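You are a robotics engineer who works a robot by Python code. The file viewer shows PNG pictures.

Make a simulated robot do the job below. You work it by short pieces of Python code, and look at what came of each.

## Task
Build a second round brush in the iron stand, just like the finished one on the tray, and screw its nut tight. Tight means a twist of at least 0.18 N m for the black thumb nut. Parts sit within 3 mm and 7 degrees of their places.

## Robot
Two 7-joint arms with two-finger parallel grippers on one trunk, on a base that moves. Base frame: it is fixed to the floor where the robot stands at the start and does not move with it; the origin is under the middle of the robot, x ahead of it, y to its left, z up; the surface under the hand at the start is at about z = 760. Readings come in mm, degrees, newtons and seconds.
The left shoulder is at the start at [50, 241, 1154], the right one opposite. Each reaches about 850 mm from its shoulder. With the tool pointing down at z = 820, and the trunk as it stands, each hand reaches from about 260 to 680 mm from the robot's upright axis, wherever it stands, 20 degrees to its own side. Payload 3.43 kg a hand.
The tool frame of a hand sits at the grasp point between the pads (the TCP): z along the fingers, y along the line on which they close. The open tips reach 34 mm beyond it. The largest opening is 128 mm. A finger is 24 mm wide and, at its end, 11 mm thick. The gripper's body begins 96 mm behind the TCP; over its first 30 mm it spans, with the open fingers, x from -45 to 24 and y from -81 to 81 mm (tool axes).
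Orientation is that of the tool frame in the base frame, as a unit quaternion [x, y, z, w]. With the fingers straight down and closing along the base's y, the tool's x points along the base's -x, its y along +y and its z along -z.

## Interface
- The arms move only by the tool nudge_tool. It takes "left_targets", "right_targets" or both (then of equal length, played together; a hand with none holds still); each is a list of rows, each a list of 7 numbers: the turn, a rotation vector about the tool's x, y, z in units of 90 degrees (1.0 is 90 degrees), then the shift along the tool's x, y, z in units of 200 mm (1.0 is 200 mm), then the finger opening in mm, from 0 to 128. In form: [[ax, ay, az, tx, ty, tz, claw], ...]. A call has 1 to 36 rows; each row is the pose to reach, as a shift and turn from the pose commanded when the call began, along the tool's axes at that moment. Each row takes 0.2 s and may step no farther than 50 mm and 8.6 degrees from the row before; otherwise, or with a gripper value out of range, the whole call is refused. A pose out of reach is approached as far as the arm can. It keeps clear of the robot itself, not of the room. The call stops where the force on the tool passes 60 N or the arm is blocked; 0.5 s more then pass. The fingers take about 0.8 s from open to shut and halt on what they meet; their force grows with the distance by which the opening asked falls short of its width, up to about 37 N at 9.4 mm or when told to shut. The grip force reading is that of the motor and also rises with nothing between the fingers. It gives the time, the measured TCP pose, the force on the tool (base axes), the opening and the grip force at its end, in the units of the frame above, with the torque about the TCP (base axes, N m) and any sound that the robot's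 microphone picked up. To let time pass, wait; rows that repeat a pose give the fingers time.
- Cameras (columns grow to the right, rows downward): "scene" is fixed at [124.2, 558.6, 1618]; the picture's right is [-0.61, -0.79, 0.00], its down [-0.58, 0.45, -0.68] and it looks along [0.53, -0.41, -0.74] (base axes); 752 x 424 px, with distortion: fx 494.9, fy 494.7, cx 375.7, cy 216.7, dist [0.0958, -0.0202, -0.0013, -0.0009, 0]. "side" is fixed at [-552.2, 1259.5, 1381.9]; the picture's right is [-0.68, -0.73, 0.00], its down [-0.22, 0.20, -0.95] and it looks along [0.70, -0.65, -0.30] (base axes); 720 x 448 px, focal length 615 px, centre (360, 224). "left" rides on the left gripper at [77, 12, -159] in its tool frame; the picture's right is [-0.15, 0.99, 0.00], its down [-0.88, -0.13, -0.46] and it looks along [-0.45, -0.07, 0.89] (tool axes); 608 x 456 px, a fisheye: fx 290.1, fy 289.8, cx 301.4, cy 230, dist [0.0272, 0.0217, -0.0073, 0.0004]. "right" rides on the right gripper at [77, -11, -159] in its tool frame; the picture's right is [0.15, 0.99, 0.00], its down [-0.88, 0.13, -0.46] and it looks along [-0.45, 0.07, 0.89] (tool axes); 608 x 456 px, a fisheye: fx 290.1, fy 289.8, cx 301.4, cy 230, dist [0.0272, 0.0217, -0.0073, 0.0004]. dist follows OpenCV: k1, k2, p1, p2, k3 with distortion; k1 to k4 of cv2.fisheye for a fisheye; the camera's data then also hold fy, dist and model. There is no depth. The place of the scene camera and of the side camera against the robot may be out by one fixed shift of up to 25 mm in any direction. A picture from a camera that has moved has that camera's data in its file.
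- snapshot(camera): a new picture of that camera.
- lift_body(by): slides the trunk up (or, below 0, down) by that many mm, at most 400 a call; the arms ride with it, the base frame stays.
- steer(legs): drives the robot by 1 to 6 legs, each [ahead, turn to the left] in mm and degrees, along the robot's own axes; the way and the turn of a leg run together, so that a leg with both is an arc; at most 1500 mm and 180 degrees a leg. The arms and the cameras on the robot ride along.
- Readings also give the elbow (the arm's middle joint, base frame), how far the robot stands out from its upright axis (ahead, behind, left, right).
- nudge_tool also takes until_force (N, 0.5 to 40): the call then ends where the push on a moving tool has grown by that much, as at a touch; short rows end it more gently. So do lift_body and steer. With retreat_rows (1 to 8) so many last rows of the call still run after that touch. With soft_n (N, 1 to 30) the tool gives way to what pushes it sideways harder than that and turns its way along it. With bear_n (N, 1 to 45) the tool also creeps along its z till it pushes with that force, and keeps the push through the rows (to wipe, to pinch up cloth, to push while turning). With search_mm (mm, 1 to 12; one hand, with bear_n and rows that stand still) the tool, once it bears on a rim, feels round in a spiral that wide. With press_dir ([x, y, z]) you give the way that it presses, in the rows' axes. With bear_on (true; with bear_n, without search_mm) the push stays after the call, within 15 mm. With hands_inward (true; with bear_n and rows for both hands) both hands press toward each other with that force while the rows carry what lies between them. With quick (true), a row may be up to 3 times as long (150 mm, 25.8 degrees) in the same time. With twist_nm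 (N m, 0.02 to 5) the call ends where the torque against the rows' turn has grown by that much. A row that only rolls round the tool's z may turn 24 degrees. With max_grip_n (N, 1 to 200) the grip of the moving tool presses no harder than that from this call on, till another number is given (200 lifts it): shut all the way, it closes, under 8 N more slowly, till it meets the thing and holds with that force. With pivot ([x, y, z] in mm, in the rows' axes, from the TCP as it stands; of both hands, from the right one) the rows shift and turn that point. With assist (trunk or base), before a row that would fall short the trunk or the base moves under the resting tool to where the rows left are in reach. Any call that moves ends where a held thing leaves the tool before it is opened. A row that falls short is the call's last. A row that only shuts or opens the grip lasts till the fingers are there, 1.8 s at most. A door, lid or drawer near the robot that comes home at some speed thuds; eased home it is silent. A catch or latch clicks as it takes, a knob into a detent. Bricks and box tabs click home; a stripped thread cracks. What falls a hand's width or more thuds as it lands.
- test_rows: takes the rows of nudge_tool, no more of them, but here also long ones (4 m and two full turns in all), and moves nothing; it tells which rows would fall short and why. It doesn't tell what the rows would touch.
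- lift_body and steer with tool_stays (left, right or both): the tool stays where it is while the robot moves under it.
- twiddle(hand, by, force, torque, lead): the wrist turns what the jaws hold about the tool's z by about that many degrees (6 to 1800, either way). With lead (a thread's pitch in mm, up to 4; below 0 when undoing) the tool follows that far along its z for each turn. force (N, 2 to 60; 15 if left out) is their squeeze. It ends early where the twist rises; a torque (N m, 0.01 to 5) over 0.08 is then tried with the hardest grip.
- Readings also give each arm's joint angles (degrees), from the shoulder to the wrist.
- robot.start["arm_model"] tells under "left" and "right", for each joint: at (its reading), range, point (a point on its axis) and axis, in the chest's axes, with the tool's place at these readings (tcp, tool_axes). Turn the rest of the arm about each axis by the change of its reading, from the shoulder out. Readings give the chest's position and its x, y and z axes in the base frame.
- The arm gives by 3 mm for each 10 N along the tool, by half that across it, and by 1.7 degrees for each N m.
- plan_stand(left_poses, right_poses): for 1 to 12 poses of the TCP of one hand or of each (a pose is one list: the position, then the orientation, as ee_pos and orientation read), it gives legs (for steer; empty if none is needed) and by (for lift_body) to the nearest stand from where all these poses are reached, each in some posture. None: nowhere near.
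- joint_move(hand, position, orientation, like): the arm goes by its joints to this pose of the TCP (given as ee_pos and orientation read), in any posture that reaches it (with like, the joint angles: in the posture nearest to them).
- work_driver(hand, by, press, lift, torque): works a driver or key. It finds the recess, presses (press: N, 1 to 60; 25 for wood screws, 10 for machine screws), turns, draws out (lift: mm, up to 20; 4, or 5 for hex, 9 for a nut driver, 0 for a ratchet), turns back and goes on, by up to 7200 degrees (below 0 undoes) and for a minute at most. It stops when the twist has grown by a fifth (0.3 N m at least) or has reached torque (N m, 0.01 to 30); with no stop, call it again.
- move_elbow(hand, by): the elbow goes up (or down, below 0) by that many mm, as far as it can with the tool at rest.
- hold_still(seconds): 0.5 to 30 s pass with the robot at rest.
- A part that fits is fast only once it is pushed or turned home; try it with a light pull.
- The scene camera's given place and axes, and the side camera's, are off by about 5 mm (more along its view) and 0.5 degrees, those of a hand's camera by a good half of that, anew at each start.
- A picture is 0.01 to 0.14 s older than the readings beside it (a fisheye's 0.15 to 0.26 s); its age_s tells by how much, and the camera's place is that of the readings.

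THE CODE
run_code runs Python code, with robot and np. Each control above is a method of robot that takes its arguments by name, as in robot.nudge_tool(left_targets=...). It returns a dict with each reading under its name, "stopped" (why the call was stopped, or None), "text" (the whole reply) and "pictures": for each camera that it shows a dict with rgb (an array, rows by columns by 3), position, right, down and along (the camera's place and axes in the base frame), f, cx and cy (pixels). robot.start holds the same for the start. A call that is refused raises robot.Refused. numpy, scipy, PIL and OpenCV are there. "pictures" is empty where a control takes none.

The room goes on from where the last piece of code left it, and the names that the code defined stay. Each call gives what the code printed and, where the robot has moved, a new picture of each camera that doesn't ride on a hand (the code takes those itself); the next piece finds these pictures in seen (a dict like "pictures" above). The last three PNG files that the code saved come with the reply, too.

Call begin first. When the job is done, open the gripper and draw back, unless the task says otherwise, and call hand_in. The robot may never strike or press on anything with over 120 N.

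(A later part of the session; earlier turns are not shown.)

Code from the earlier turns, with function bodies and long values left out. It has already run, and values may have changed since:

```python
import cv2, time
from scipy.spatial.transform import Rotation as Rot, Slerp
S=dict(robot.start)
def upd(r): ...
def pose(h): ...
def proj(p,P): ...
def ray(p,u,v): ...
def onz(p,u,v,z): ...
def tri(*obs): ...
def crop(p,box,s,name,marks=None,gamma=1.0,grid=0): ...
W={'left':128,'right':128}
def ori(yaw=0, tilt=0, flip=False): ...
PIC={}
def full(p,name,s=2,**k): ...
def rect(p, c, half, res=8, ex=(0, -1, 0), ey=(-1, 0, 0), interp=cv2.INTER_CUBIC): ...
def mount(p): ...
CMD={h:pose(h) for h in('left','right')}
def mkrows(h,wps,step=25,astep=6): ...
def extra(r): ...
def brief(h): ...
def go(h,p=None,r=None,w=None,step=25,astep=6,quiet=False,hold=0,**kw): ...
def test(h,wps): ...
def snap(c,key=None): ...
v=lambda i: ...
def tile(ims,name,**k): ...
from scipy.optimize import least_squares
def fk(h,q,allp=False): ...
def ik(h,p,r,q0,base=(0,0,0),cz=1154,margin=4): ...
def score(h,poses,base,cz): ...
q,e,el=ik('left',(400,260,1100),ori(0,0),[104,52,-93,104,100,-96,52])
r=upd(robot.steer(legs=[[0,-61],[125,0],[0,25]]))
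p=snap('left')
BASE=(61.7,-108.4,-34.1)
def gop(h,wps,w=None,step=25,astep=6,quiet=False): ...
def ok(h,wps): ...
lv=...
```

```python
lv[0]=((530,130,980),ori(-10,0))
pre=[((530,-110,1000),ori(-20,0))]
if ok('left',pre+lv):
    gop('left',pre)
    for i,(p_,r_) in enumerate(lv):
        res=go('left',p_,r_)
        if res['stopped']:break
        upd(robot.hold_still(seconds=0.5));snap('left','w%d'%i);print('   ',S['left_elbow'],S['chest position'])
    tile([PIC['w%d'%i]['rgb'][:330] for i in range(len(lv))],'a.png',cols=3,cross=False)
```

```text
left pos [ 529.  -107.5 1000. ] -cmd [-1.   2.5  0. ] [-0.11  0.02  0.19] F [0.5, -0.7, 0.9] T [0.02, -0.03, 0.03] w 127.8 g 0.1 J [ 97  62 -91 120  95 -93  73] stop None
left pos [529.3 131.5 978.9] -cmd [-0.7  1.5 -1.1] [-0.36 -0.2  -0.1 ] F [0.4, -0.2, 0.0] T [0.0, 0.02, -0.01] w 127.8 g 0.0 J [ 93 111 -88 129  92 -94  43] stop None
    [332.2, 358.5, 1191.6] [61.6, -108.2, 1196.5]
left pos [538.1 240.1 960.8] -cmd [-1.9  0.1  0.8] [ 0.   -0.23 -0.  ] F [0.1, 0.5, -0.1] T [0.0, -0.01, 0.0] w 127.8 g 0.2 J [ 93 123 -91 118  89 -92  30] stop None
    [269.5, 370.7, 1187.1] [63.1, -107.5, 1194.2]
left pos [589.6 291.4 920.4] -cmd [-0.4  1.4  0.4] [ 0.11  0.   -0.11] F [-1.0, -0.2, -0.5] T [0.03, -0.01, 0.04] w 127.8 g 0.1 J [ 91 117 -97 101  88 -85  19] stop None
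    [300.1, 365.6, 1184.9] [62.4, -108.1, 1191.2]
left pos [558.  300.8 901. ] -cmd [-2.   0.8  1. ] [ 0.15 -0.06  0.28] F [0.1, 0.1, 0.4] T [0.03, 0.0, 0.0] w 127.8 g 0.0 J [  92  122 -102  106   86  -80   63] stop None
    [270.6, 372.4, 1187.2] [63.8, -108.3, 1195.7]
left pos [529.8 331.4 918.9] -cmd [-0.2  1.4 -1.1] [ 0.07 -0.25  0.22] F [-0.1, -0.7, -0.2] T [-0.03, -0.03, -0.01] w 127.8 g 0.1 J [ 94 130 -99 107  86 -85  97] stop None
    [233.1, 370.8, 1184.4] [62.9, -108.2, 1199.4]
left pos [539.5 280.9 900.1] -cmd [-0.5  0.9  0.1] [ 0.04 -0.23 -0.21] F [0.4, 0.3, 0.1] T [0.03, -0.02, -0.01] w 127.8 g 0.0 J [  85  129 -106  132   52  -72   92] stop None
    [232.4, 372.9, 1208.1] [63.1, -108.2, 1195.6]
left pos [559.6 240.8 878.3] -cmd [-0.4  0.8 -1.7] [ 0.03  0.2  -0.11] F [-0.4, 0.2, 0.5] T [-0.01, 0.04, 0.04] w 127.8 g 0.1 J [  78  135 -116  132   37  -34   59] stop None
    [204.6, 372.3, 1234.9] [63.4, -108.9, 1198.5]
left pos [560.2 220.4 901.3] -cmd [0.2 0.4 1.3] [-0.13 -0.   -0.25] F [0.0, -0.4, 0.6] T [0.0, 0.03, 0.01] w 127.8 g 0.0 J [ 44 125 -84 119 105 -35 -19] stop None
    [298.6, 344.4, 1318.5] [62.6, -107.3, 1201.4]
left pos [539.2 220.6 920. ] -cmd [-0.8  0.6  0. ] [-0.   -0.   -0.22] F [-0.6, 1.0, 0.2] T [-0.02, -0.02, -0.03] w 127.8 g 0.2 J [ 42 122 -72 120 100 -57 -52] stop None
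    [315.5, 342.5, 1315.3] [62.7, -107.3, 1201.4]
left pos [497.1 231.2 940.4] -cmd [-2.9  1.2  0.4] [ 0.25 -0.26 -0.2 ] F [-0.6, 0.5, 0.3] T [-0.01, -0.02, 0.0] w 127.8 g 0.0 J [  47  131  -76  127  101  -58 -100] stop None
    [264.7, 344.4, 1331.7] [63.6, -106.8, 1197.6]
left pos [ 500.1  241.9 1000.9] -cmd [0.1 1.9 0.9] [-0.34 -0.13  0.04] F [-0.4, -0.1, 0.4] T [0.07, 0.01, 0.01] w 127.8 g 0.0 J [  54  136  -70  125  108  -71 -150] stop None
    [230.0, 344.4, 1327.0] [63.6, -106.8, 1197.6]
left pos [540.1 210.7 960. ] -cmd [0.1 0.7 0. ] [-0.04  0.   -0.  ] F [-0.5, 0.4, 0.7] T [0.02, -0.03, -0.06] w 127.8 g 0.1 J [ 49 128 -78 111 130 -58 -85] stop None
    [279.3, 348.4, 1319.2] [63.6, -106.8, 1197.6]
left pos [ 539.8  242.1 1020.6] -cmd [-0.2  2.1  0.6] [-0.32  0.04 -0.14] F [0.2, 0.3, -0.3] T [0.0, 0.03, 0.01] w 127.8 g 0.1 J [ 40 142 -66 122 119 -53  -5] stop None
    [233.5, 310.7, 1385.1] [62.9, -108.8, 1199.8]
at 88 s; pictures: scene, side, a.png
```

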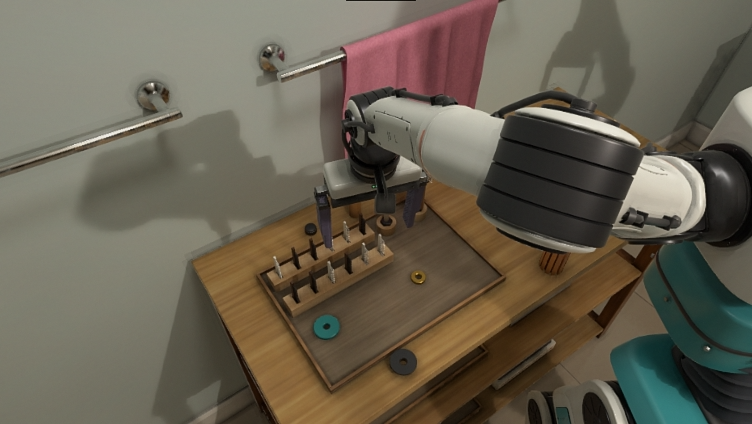

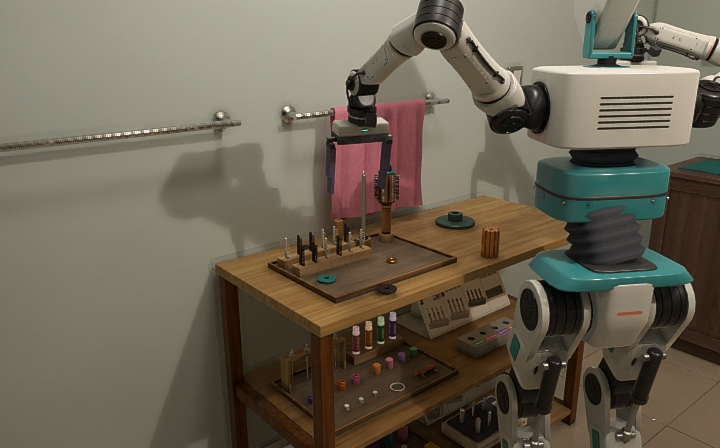

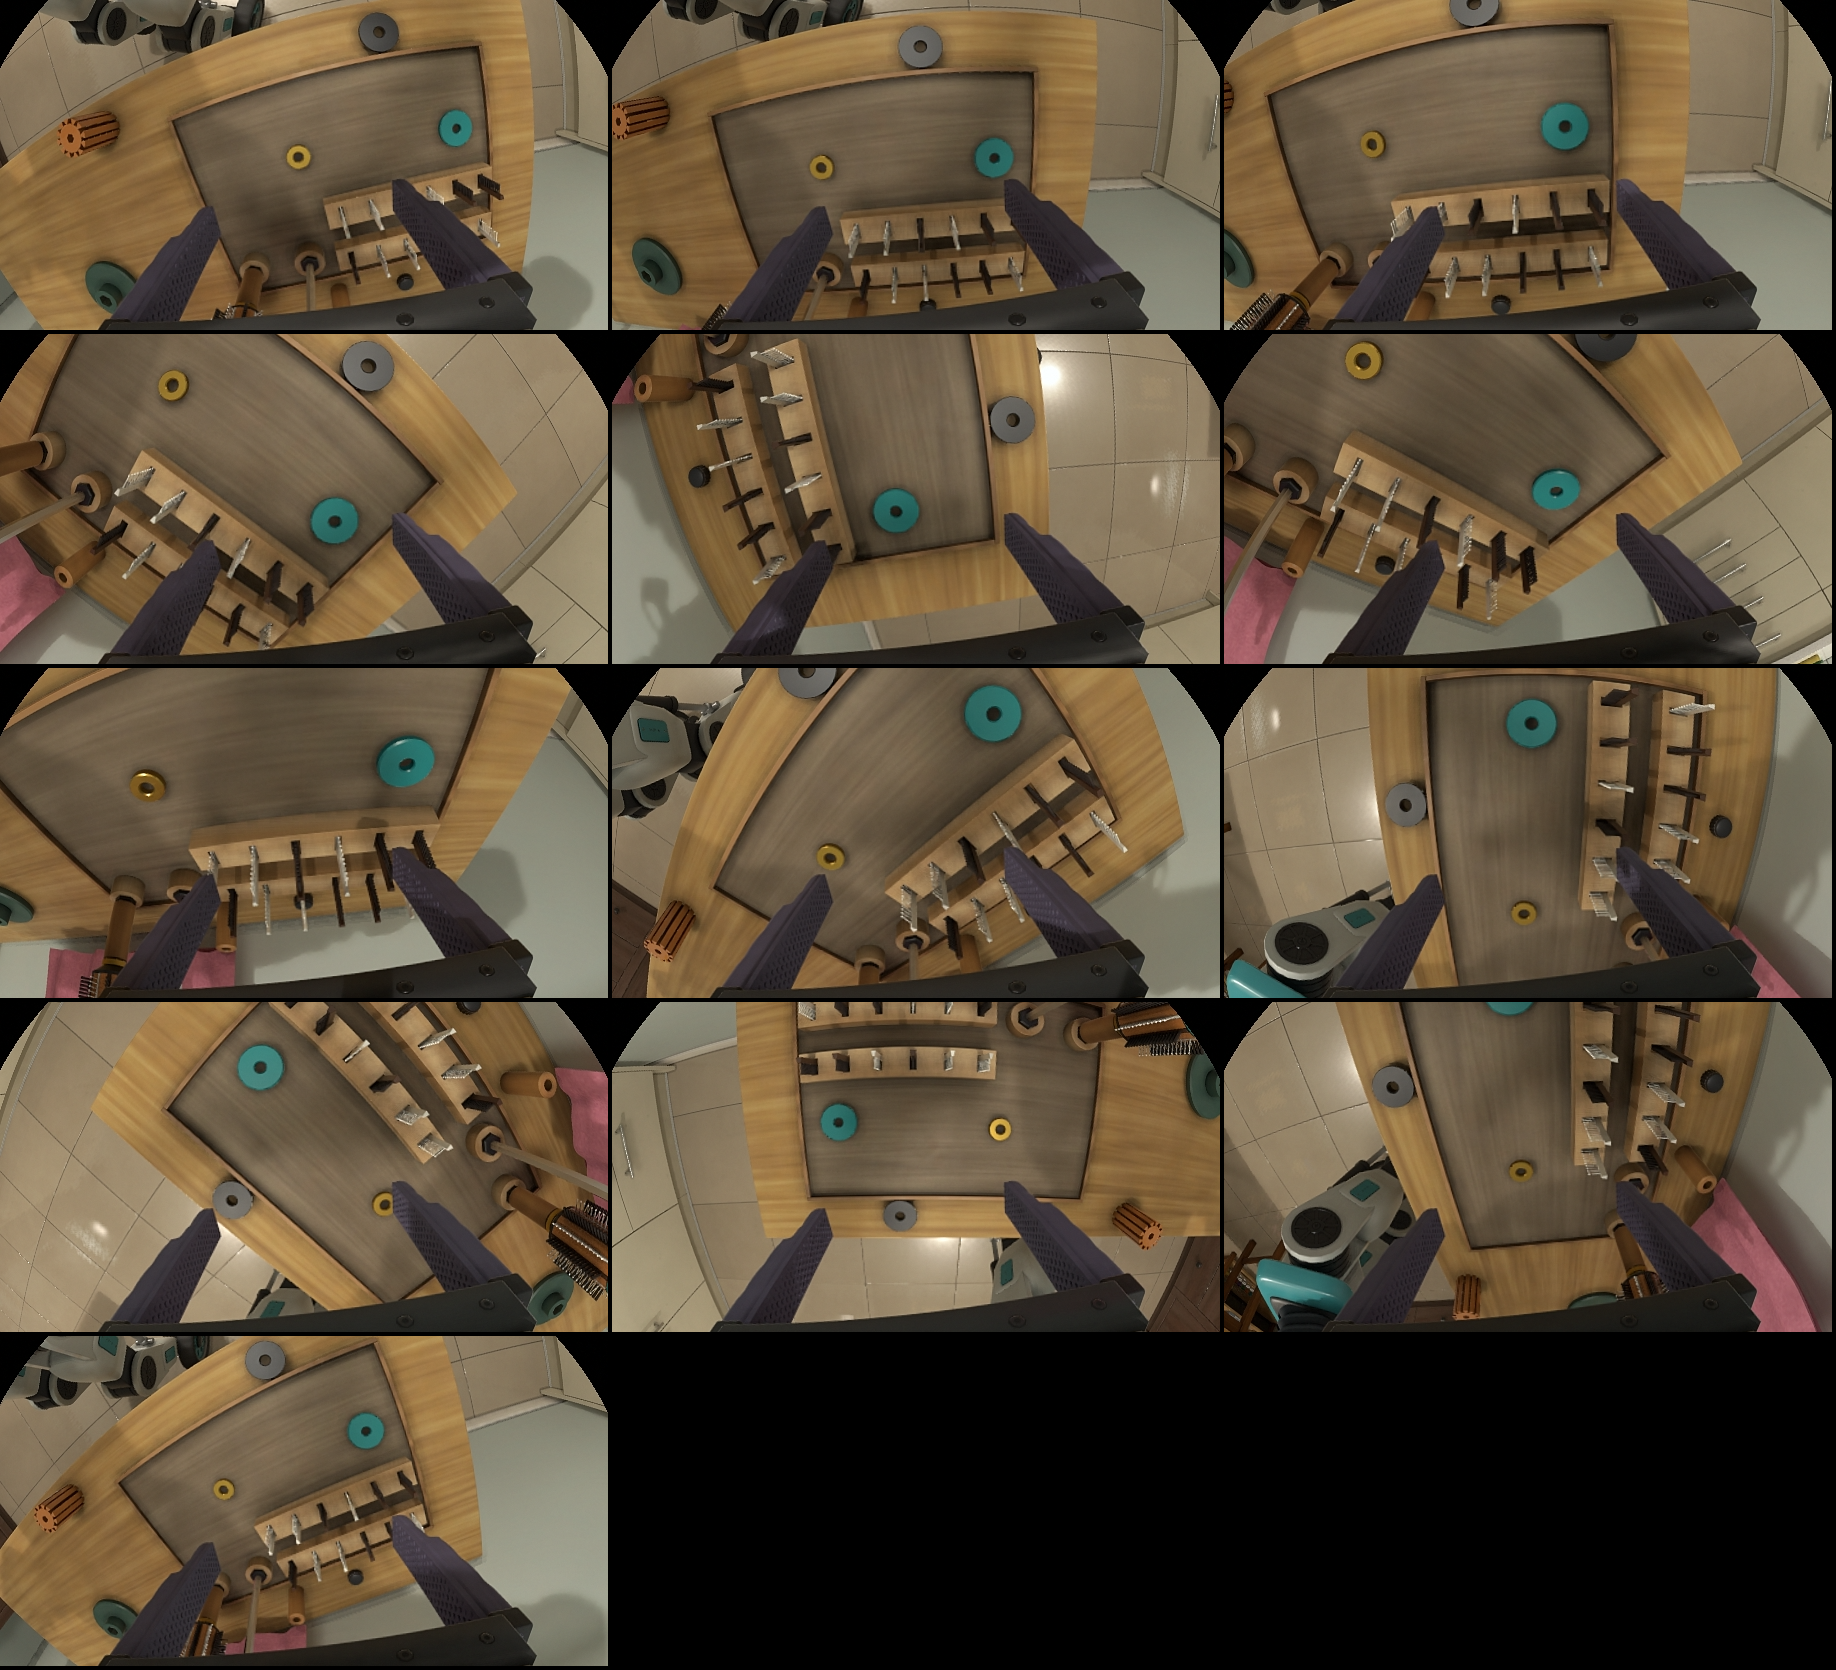

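```python
from scipy import ndimage as ndi
def fitcirc(p,c,R,tol=5,res=5,n=72,ex=(0,-1,0),ey=(-1,0,0),dbg=None,iters=3):
    # outer circle of a thing on the plane through c; strongest colour edge along rays, robust fit
    c=np.array(c,float);ex=np.array(ex,float);ey=np.array(ey,float)
    half=R+tol+6
    im=rect(p,c,half,res,ex,ey);f=cv2.cvtColor(im,cv2.COLOR_RGB2LAB).astype(np.float32)
    f=np.dstack([ndi.gaussian_filter(f[...,k],res*0.4) for k in range(3)])*np.array([0.7,1,1],np.float32)
    m=(im.shape[0]-1)/2;cc=np.zeros(2);Rr=R;t=tol
    th=np.arange(n)*2*np.pi/n
    for it in range(iters):
        rr=np.arange(Rr-t,Rr+t,0.1)
        X=m+res*(cc[0]+np.outer(np.cos(th),rr));Y=m+res*(cc[1]+np.outer(np.sin(th),rr))
        pr=cv2.remap(f,X.astype(np.float32),Y.astype(np.float32),cv2.INTER_LINEAR)
        g=np.linalg.norm(ndi.gaussian_filter1d(pr,3,axis=1,order=1),axis=2);k=g.argmax(1)
        pts=np.c_[cc[0]+np.cos(th)*rr[k],cc[1]+np.sin(th)*rr[k]]
        s=least_squares(lambda x:np.hypot(*(pts-x[:2]).T)-x[2],[*cc,Rr],loss='cauchy',f_scale=0.5)
        cc=s.x[:2];Rr=s.x[2];t=max(1.6,t/2)
    if dbg is not None:
        im=im.copy()
        for a in pts: cv2.circle(im,(int(round(m+a[0]*res)),int(round(m+a[1]*res))),1,(255,0,0),-1)
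        dbg.append(im)
    return c+cc[0]*ex+cc[1]*ey,Rr,np.median(abs(s.fun))
PT={'cap':((552.4,338.5,772),23,range(0,11)),'ring':((530.6,124.4,772),14,[0,1,2,3,5,6,7,8,10,11,12]),'cone':((411,269,770),24,[0,1,3,4,8,10,11,12]),'nut':((782,225.6,768),13,[0,2,4,8,11,12])}
OBS=[];dbg=[]
for n,(c,R,ii) in PT.items():
    for i in list(ii)+([12] if n=='cap' else []):
        p=PIC['w%d'%i];X,Rr,e=fitcirc(p,c,R,dbg=dbg);OBS.append((n,i,proj(p,X)[0]));print(n,i,X,round(Rr,1),round(e,2))
tile([cv2.resize(d,(200,200)) for d in dbg],'a.png',cols=8)
```

```text
cap 0 [551.95 339.64 772.  ] 24.8 0.29
cap 1 [551.84 340.5  772.  ] 24.8 0.3
cap 2 [552.31 338.13 772.  ] 24.6 0.2
cap 3 [551.98 342.14 772.  ] 24.8 0.25
cap 4 [551.67 339.92 772.  ] 24.7 0.2
cap 5 [554.76 340.98 772.  ] 25.5 0.23
cap 6 [554.85 341.22 772.  ] 25.7 0.18
cap 7 [554.16 338.1  772.  ] 25.1 0.2
cap 8 [553.12 335.55 772.  ] 24.6 0.28
cap 9 [550.16 337.75 772.  ] 24.0 0.19
cap 10 [549.94 338.58 772.  ] 24.5 0.27
cap 12 [553.52 338.71 772.  ] 24.2 0.28
ring 0 [531.72 123.75 772.  ] 14.9 0.19
ring 1 [531.22 123.53 772.  ] 15.2 0.2
ring 2 [531.66 121.95 772.  ] 15.1 0.28
ring 3 [530.83 125.52 772.  ] 15.1 0.22
ring 5 [533.77 123.03 772.  ] 15.4 0.21
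ring 6 [534.   121.41 772.  ] 15.9 0.21
ring 7 [529.37 123.39 772.  ] 11.2 0.68
ring 8 [532.13 118.83 772.  ] 15.2 0.3
ring 10 [529.17 121.87 772.  ] 15.0 0.1
ring 11 [529.02 124.94 772.  ] 10.8 0.53
ring 12 [532.29 122.66 772.  ] 15.1 0.19
cone 0 [408.43 266.98 770.  ] 24.9 0.24
cone 1 [407.7  267.99 770.  ] 25.1 0.22
cone 3 [407.5  270.05 770.  ] 25.1 0.2
cone 4 [407.16 267.67 770.  ] 25.1 0.21
cone 8 [409.11 263.08 770.  ] 24.8 0.32
cone 10 [406.21 266.35 770.  ] 25.2 0.33
cone 11 [407.2  264.21 770.  ] 25.5 0.28
cone 12 [409.05 266.74 770.  ] 25.1 0.22
nut 0 [781.68 227.06 768.  ] 17.4 0.58
nut 2 [781.79 226.34 768.  ] 16.4 0.54
nut 4 [785.9  226.86 768.  ] 14.6 0.5
nut 8 [781.48 224.44 768.  ] 14.5 0.5
nut 11 [781.58 224.15 768.  ] 16.8 0.72
nut 12 [782.83 226.12 768.  ] 16.5 0.88
at 88 s; pictures: a.png
```

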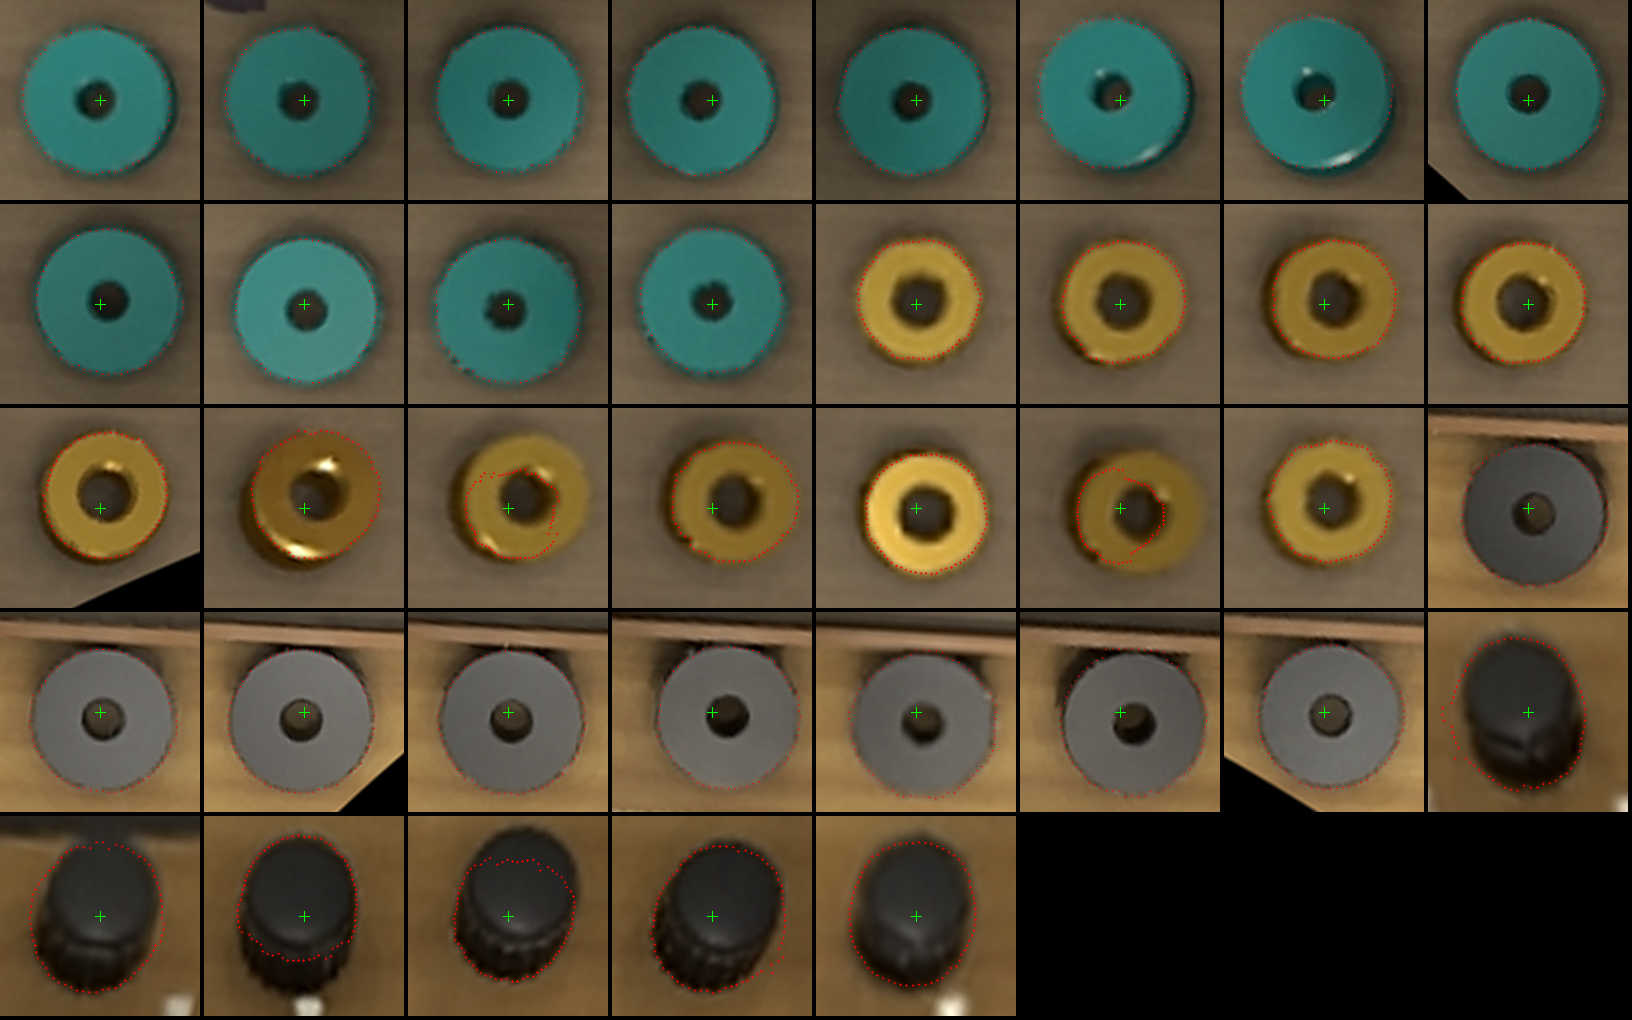

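```python
OB=[o for o in OBS if o[0]!='nut' and not(o[0]=='ring' and o[1] in(7,11))]
names=['cap','ring','cone']
def withcam(p,t,R):
    q=dict(p);q['position']=t;q['right'],q['down'],q['along']=R.as_matrix().T;return q
M0={}
for h,ks in(('left',['w%d'%i for i in range(13)]),('right',['v%d'%i for i in range(8)]+['b1','b2','b3','c0','c1'])):
    ms=[mount(PIC[k]) for k in ks];M0[h]=(np.mean([m[0] for m in ms],0),Rot.from_rotvec(np.mean([m[1] for m in ms],0),degrees=True));print(h,M0[h][0],np.std([m[0] for m in ms],0),np.std([m[1] for m in ms],0))
def campose(p): return p['position'],Rot.from_matrix(np.c_[p['right'],p['down'],p['along']])
def toolfromcam(p,h):
    t,R=campose(p);Rt=R*M0[h][1].inv();return t-Rt.apply(M0[h][0]),Rt
ks=['w%d'%i for i in range(13)]
d1=np.array([toolfromcam(PIC[k],'left')[0]-PIC[k]['cmd'][0] for k in ks]);d2=np.array([PIC[k]['tool'][0]-PIC[k]['cmd'][0] for k in ks])
print('cam-cmd',d1.mean(0),d1.std(0),'ee-cmd',d2.mean(0),d2.std(0))
dr=np.array([(toolfromcam(PIC[k],'left')[1]*PIC[k]['cmd'][1].inv()).as_rotvec(degrees=True) for k in ks]);print('rot',dr.mean(0),dr.std(0))
def solve(src):
    def res(x):
        out=[]
        for n,i,uv in OB:
            p=PIC['w%d'%i]
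            if src=='cmd': t,R=p['cmd'];t=t+d1.mean(0);R=Rot.from_rotvec(dr.mean(0),degrees=True)*R
            elif src=='ee': t,R=p['tool']
            else: t,R=toolfromcam(p,'left')
            q=withcam(p,t+R.apply(M0['left'][0]+x[:3]),R*Rot.from_rotvec(x[3:6],degrees=True)*M0['left'][1])
            j=names.index(n);out+=list(proj(q,x[6+3*j:9+3*j])[0]-uv)
        return np.r_[out,x[:3]/3*0.5,x[3:6]/0.3*0.5]
    s=least_squares(res,np.r_[np.zeros(6),np.ravel([PT[n][0] for n in names])])
    print(src,'rms',np.sqrt(np.mean(s.fun[:-6]**2)),s.x[:6],s.x[6:].reshape(3,3));return s
for src in('ee','cam','cmd'): s=solve(src)
print(np.sqrt(np.diag(np.linalg.inv(s.jac.T@s.jac)))*0.5)
for o,e in zip(OB,s.fun[:-6].reshape(-1,2)):print(o[0],o[1],e,end=' | ')
```

```text
left [  77.19   11.55 -159.73] [0.67 1.15 0.84] [0.11 0.07 0.06]
right [  77.11  -11.95 -158.9 ] [1.02 0.85 1.35] [0.13 0.07 0.06]
cam-cmd [-1.03  0.86  0.16] [1.02 1.   0.78] ee-cmd [-0.75  1.02  0.13] [0.79 0.57 0.83]
rot [ 0.01 -0.12 -0.  ] [0.14 0.1  0.1 ]
ee rms 0.5057852736031052 [ 1.42  1.22  2.41  0.28 -0.04  0.28] [[551.52 337.57 774.45]
 [529.69 124.72 774.95]
 [409.01 267.22 771.55]]
cam rms 0.7198291193122155 [ 3.44 -1.53  0.46 -0.15 -0.32  0.41] [[551.68 338.   774.27]
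 [529.41 123.2  774.16]
 [407.65 267.29 770.4 ]]
cmd rms 0.40806461108364817 [0.79 0.17 3.59 0.13 0.02 0.38] [[551.35 336.75 775.53]
 [529.32 125.36 775.89]
 [409.43 267.27 771.73]]
[0.78 0.67 0.84 0.11 0.13 0.13 0.27 0.33 0.82 0.36 0.46 0.81 0.45 0.34 1.26]
cap 0 [-0.58  0.32] | cap 1 [-0.42  0.61] | cap 2 [0.35 0.27] | cap 3 [ 0.86 -0.48] | cap 4 [0.05 0.1 ] | cap 5 [-0.6   0.41] | cap 6 [ 0.59 -0.52] | cap 7 [-0.05  0.62] | cap 8 [ 0.04 -0.13] | cap 9 [-0.64  0.34] | cap 10 [ 0.12 -0.1 ] | cap 12 [-0.26  0.08] | ring 0 [ 0.04 -0.33] | ring 1 [ 0.13 -0.27] | ring 2 [ 0.32 -0.5 ] | ring 3 [ 0.33 -0.48] | ring 5 [-0.99  0.63] | ring 6 [ 0.44 -0.33] | ring 8 [-0.15  0.18] | ring 10 [ 0.25 -0.36] | ring 12 [-0.03  0.21] | cone 0 [-0.21  0.42] | cone 1 [0.02 0.32] | cone 3 [ 0.41 -0.85] | cone 4 [-0.39  0.29] | cone 8 [-0.07 -0.65] | cone 10 [ 0.49 -0.17] | cone 11 [-0.44  0.12] | cone 12 [0.17 0.27] |
at 88 s; pictures: none, as the robot has not moved
```

```python
MT=dict(M0);x=s.x
MT['left']=(M0['left'][0]+x[:3],Rot.from_rotvec(x[3:6],degrees=True)*M0['left'][1])
Gt=d1.mean(0);GR=Rot.from_rotvec(dr.mean(0),degrees=True)
def recam(p):
    t,R=p['cmd'];h=p['hand']
    if 'raw' not in p:p['raw']=campose(p)
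    p['position']=t+R.apply(MT[h][0]);p['right'],p['down'],p['along']=(R*MT[h][1]).as_matrix().T
for k in ks:
    p=PIC[k];p['cmd']=(p['cmd'][0]+Gt,GR*p['cmd'][1]);recam(p)
CMD['left']=(CMD['left'][0]+Gt,GR*CMD['left'][1])
def snap(c,key=None):
    p=robot.snapshot(camera=c)['pictures'][c]
    if c in('left','right'):
        p['tool']=pose(c);p['cmd']=CMD[c];p['hand']=c;p['J']=np.array(S[c+'_joint angles']);p['w']=S[c+'_width'];recam(p)
    if key: PIC[key]=p
    return p
w=lambda i:PIC['w%d'%i]
tile([rect(w(i),(676,92,797),25,7) for i in(0,3,5,7,9,10,12,1)],'a.png',cols=4,gamma=0.6)
def side(p,c,half,res,az=None):
    # vertical plane through c facing the camera; up is up
    d=np.array(c,float)-p['position'];a=np.arctan2(d[1],d[0]) if az is None else np.radians(az)
    return rect(p,c,half,res,(np.sin(a),-np.cos(a),0),(0,0,-1))
tile([rect(w(i),(660,255,848),(125,55),5.5) for i in(1,10,11)],'b.png',cols=1,gamma=0.8)
```

```text
at 88 s; pictures: a.png, b.png
```

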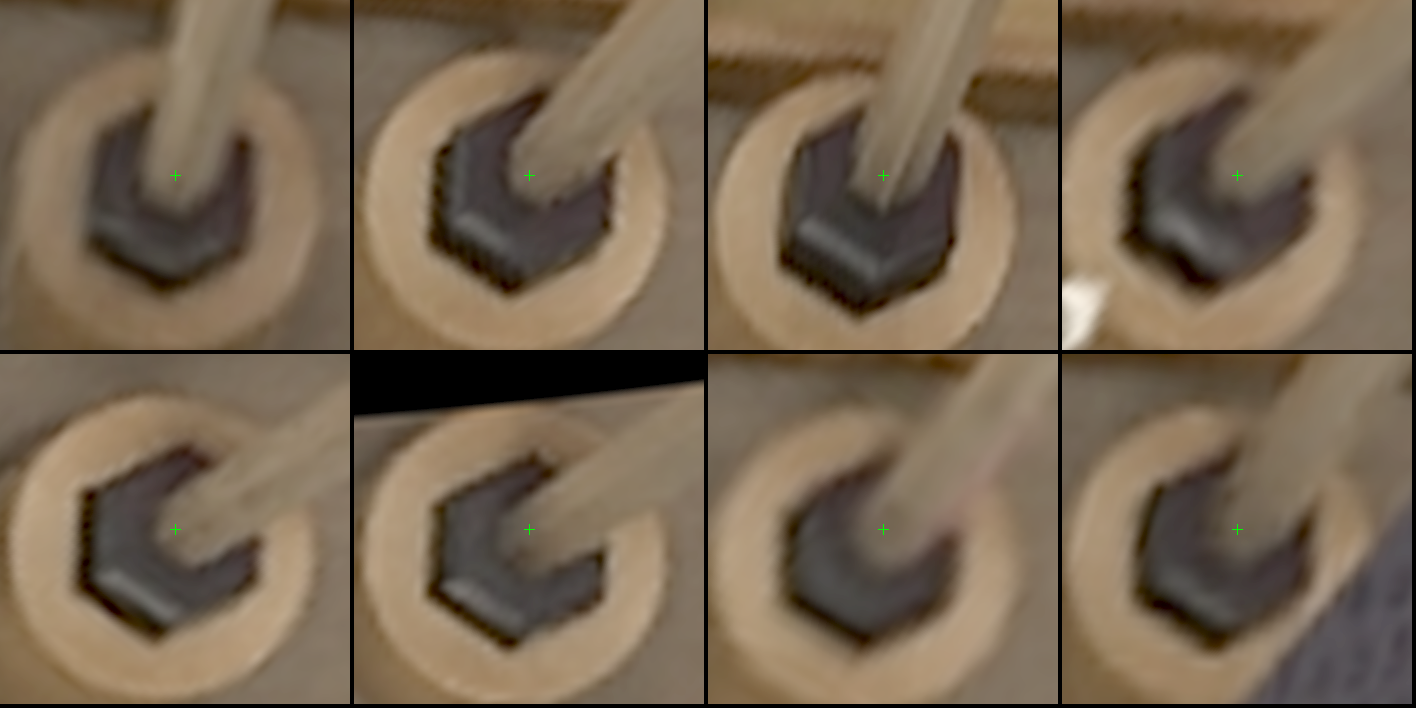

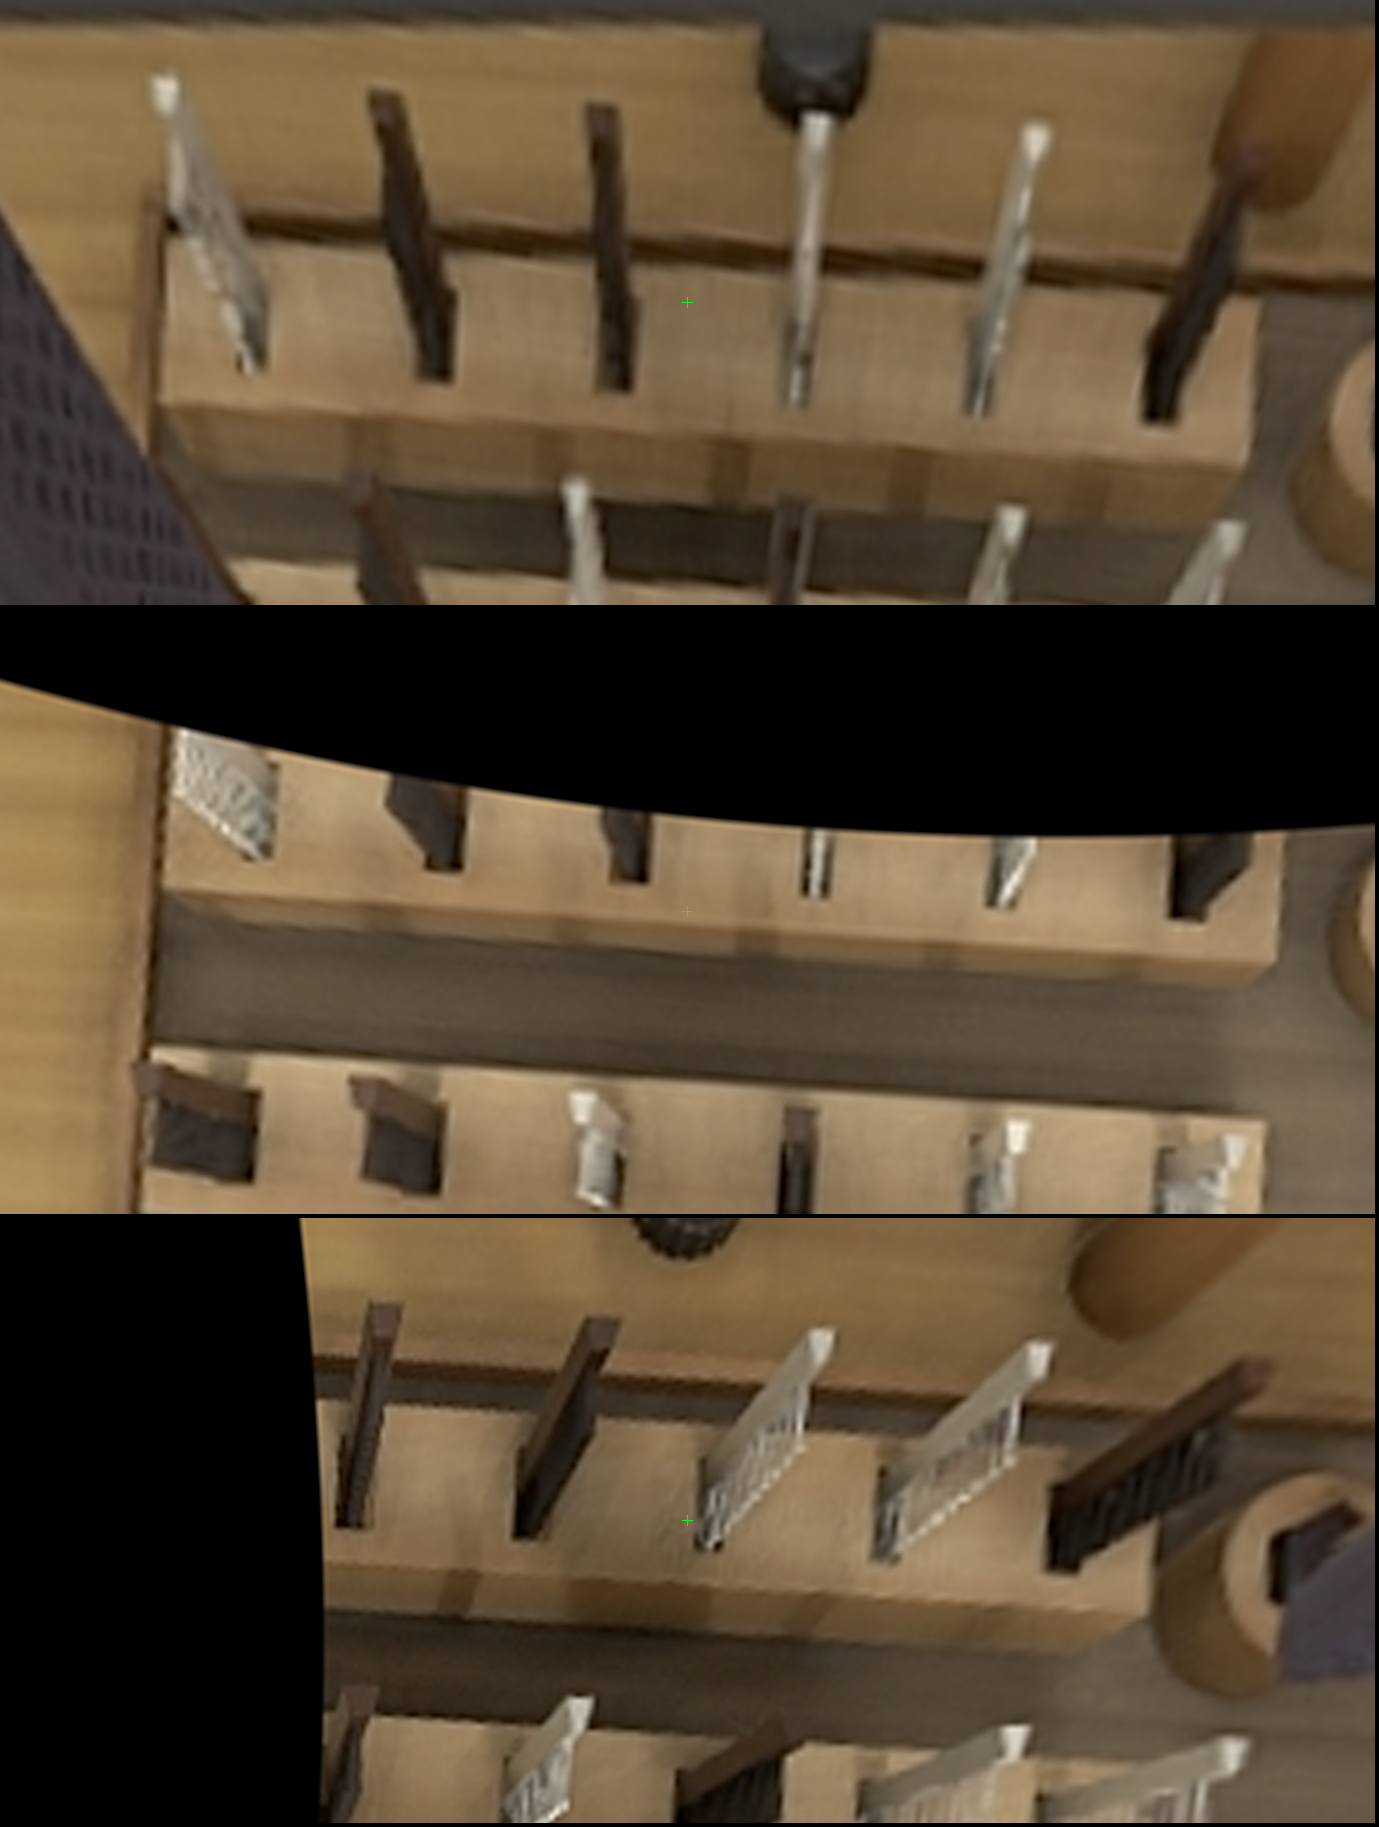

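```python
t0=time.time()
sv=[((610,-260,900),ori(-19,0)),((690,-300,880),ori(-19,0)),((640,-310,880),ori(-79,0)),((650,-280,880),ori(41,0)),((641,-287,900),ori(-19,55))]
pre=[((530,130,980),ori(-20,10)),((540,-110,980),ori(-20,10))]
if ok('left',pre+sv):
    gop('left',pre)
    for i,(p_,r_) in enumerate(sv):
        res=go('left',p_,r_,hold=2)
        if res['stopped']:break
        snap('left','s%d'%i)
    tile([rect(PIC['s%d'%i],(641,-287,797),30,8) for i in range(5)],'a.png',cols=3,gamma=0.6)
print(time.time()-t0)
```

```text
left pos [ 540.8 -111.1  979.7] -cmd [ 0.8 -1.1 -0.3] [0.14 0.07 0.01] F [0.0, 0.2, -0.6] T [-0.04, 0.0, -0.02] w 127.8 g 0.0 J [-39 131  32 127  97 -59  77] stop None
  >> left hand out of reach, approached as far as the arm can: row 6 (row 6: joint 1, 2 at its end (1 is at the shoulder); short by 8.0 mm and 0.0 degrees)
  !! resync None
left pos [ 591.2 -216.5  922.7] -cmd [0. 0. 0.] [0. 0. 0.] F [0.2, -0.1, -0.1] T [0.02, -0.02, 0.03] w 127.8 g 0.1 J [-67 147  49  96 106 -61  67] stop None
  >> left hand out of reach, approached as far as the arm can: row 1 (row 1: joint 1, 2 at its end (1 is at the shoulder); short by 22.0 mm and 1.0 degrees)
  !! resync None
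left pos [ 591.2 -216.5  922.9] -cmd [0. 0. 0.] [0. 0. 0.] F [0.1, 0.8, 0.3] T [0.02, 0.02, 0.0] w 127.8 g 0.0 J [-67 147  49  96 106 -60  67] stop None
  >> left hand out of reach, approached as far as the arm can: row 1 (row 1: joint 1, 2 at its end (1 is at the shoulder); short by 11.0 mm and 5.0 degrees)
  !! resync None
left pos [ 592.8 -217.7  921.4] -cmd [0. 0. 0.] [0. 0. 0.] F [0.1, -0.4, 0.0] T [-0.03, -0.01, 0.03] w 127.8 g 0.0 J [-67 146  49  95 106 -60  65] stop None
  >> left hand out of reach, approached as far as the arm can: row 1 (row 1: joint 1, 2 at its end (1 is at the shoulder); short by 8.0 mm and 4.0 degrees)
  !! resync None
left pos [ 593.4 -217.1  921.9] -cmd [0. 0. 0.] [0. 0. 0.] F [0.1, -0.3, -0.4] T [0.02, 0.03, 0.0] w 127.8 g 0.0 J [-67 146  49  95 106 -60  66] stop None
  >> left hand out of reach, approached as far as the arm can: row 3 (row 3: joint 1, 2 at its end (1 is at the shoulder); short by 11.0 mm and 6.0 degrees)
  !! resync None
left pos [ 604.9 -231.8  919.8] -cmd [0. 0. 0.] [0. 0. 0.] F [-0.1, 0.4, 0.2] T [0.01, -0.04, 0.01] w 127.8 g 0.1 J [-66 147  48 102  90 -56  81] stop None
12.96112060546875
at 96 s; pictures: scene, side, a.png
```

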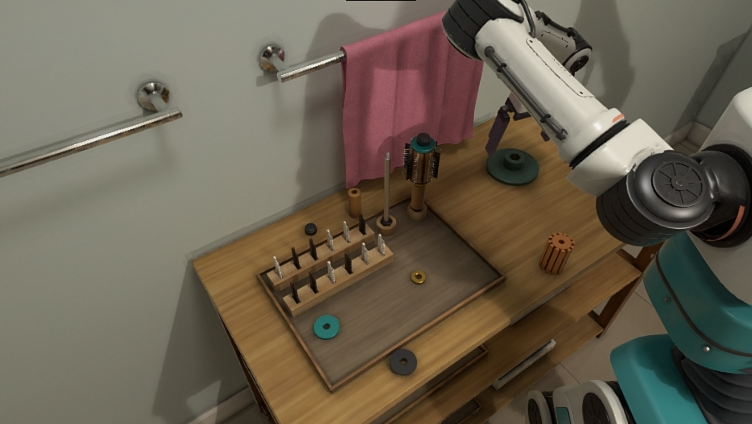

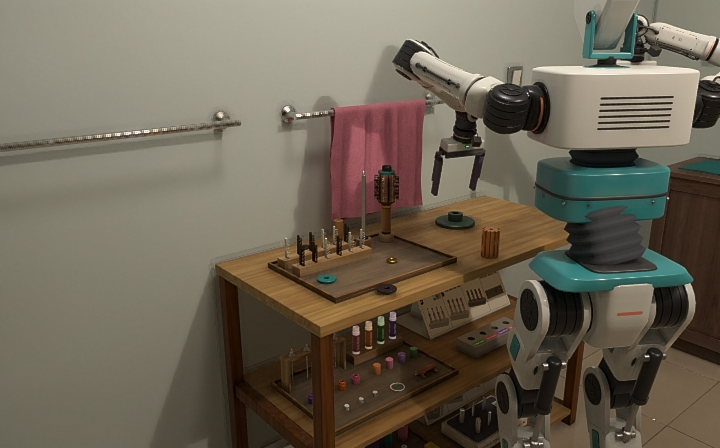

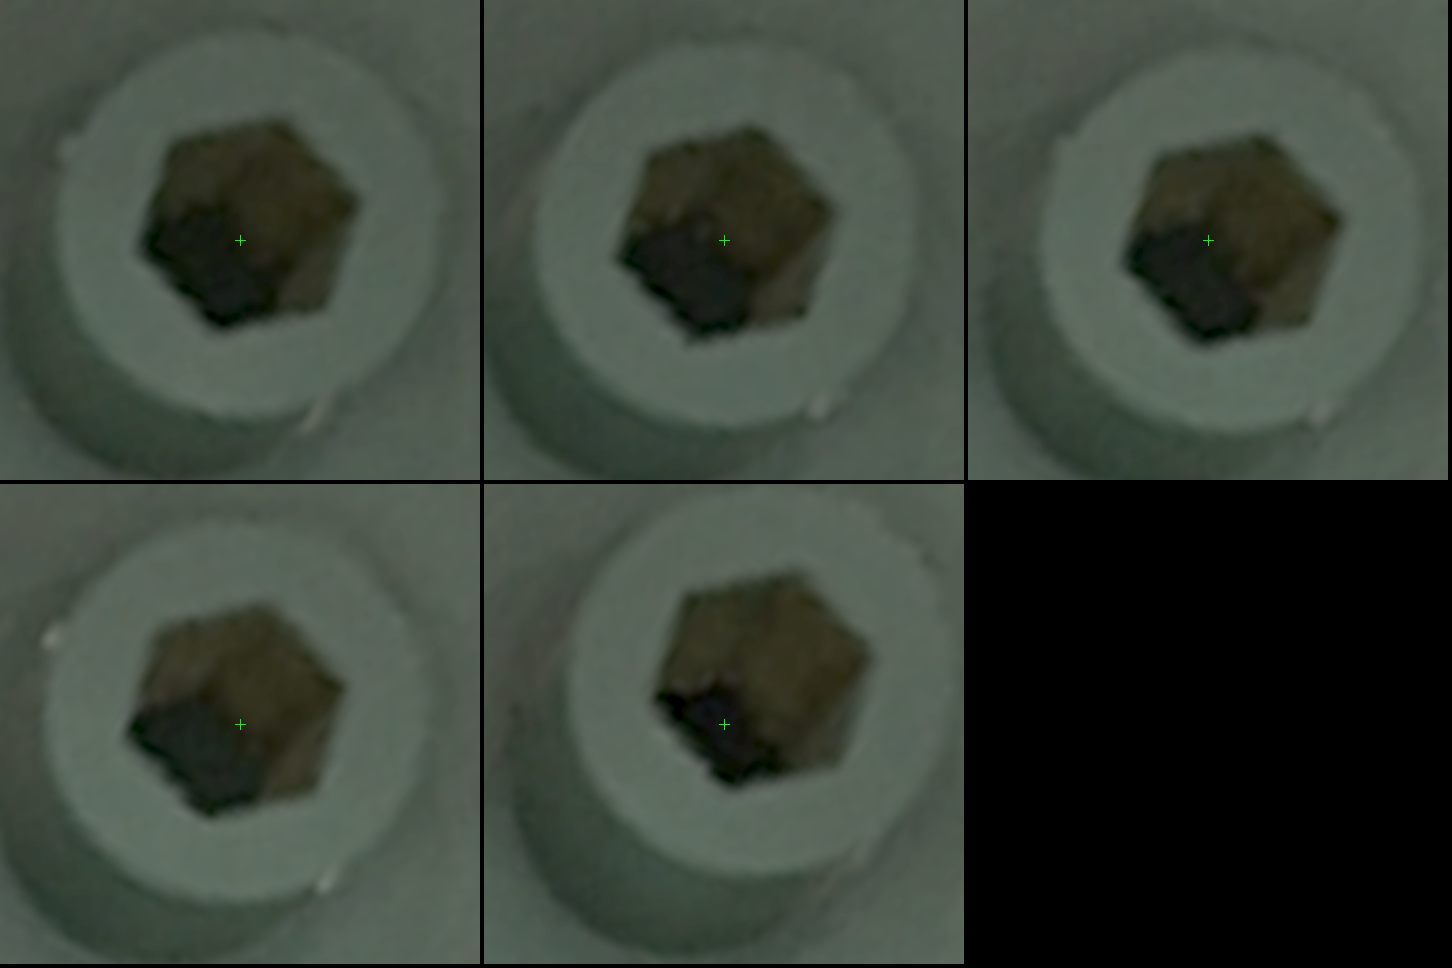

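```python
class Halt(Exception):pass
NF={'left':1,'right':1}
def fuse(h,cap=60):
    # blend the reading into the tracked command (free air only)
    NF[h]+=1;g=1/min(NF[h],cap);p,r=pose(h);pc,rc=CMD[h]
    CMD[h]=(pc+g*(p-pc),Rot.from_rotvec(g*(r*rc.inv()).as_rotvec())*rc)
def resync(h): CMD[h]=pose(h);NF[h]=1
def go(h,p=None,r=None,w=None,step=25,astep=6,quiet=False,hold=0,free=True,allow=False,**kw):
    p0,r0=CMD[h]
    if p is None:p=p0
    if r is None:r=r0
    if w is None:w=W[h]
    W[h]=w
    for it in range(8):
        rows,poses=mkrows(h,[(p,r,w)]*(1+hold),step,astep)
        res=upd(robot.nudge_tool(**{h+'_targets':rows[:36]},**kw))
        extra(res)
        CMD[h]=poses[:36][-1]
        if res['stopped'] or 'out of reach' in res['text'] or np.linalg.norm(pose(h)[0]-CMD[h][0])>12:
            resync(h);brief(h)
            if allow: return res
            raise Halt(str(res['stopped']))
        if len(rows)<=36:break
    if not quiet: brief(h)
    if free and np.linalg.norm(np.array(p)-p0)>15: fuse(h)
    return res
def jm(h,p,r,q0):
    q,e,el=ik(h,p,r,q0,BASE,S['chest position'][2]);print('ik',q,e,el)
    res=upd(robot.joint_move(hand=h,position=[float(a) for a in p],orientation=[float(a) for a in r.as_quat()],like=[float(x) for x in q]));extra(res)
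    CMD[h]=(np.array(p,float),r);NF[h]=10;brief(h);print(S[h+'_elbow'])
go('left',(500,-190,1050),ori(-20,10))
jm('left',(500,-190,1050),ori(-20,10),[95,50,-91,110,95,-90,73])
```

```text
left pos [ 499.3 -188.1 1048.2] -cmd [-0.7  1.9 -1.8] [-0.14 -0.47 -0.47] F [0.1, -0.1, 0.4] T [0.01, 0.04, -0.01] w 127.8 g 0.1 J [-46 140  56 122 106 -71  85] stop None
ik [103.06  46.28 -88.25 120.5   93.46 -94.76  88.19] 0.004169035869490366 [ 540.51  112.57 1251.58]
left pos [ 498.5 -190.3 1050.8] -cmd [-1.5 -0.3  0.8] [-0.06  0.22 -0.01] F [-0.6, -0.2, -0.3] T [0.0, -0.02, 0.02] w 127.8 g 0.0 J [100  46 -85 121  92 -97  89] stop None
[546.8, 113.2, 1243.6]
at 103 s; pictures: scene, side
```

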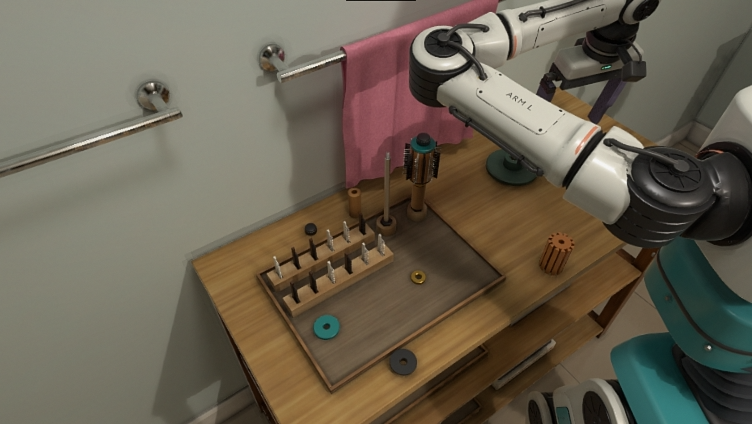

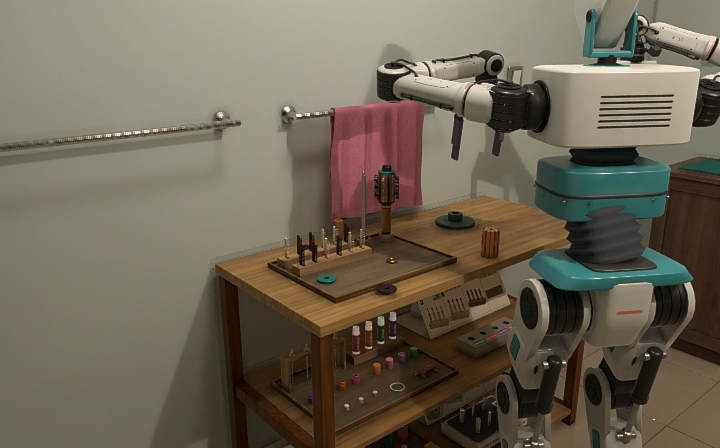

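```python
if ok('left',sv):
    for i,(p_,r_) in enumerate(sv):
        res=go('left',p_,r_,hold=2);print('   elbow',S['left_elbow'])
        snap('left','s%d'%i)
    tile([rect(PIC['s%d'%i],(641,-287,797),30,8) for i in range(5)],'a.png',cols=3,gamma=0.6)
```

```text
>> left_mean force: [0.36, -0.34, -0.16]
  >> right_mean force: [0.27, -0.24, 0.08]
left pos [ 608.3 -260.5  900.2] -cmd [-1.7 -0.5  0.2] [ 0.36  0.06 -0.  ] F [0.3, -0.2, -0.2] T [-0.01, -0.05, 0.01] w 127.8 g 0.0 J [ 84  32 -92  79  86 -84  63] stop None
   elbow [544.7, 30.8, 1166.4]
  >> left_mean force: [0.55, -0.25, -0.25]
  >> right_mean force: [0.55, -0.14, 0.22]
left pos [ 690.3 -301.3  881.5] -cmd [ 0.3 -1.3  1.5] [ 0.    0.   -0.11] F [0.3, -0.4, -0.2] T [0.0, 0.0, -0.01] w 127.8 g 0.1 J [ 83  16 -93  42  89 -82  41] stop None
   elbow [525.0, -55.1, 1162.6]
  >> left_mean force: [-0.2, -0.09, 0.08]
  >> right_mean force: [0.17, 0.18, 0.19]
left pos [ 641.8 -308.6  880. ] -cmd [1.8 1.4 0. ] [ 0.03 -0.32  0.12] F [-0.3, -0.2, -0.2] T [0.01, 0.01, 0.0] w 127.8 g 0.0 J [ 83  20 -93  58  87 -82  -6] stop None
   elbow [536.7, -32.8, 1163.2]
  >> left_mean force: [0.19, 0.26, -0.09]
  >> right_mean force: [-0.14, -0.19, 0.26]
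left pos [ 652.2 -279.8  880. ] -cmd [2.2 0.2 0. ] [ 0.    0.   -0.04] F [-0.5, 0.7, -0.7] T [0.02, -0.04, 0.0] w 127.8 g 0.0 J [ 81  26 -91  63  85 -82 113] stop None
   elbow [537.7, -2.6, 1154.9]
  >> left_mean force: [-0.01, 0.16, 0.49]
  >> right_mean force: [0.04, 0.03, -0.09]
left pos [ 640.3 -285.7  899.5] -cmd [-0.7  1.3 -0.5] [-0.04  0.06  0.15] F [0.1, 0.7, 0.5] T [0.02, 0.01, 0.0] w 127.8 g 0.1 J [  90   30 -121  107   23  -78  118] stop None
   elbow [548.3, 19.9, 1187.3]
at 117 s; pictures: scene, side, a.png
```

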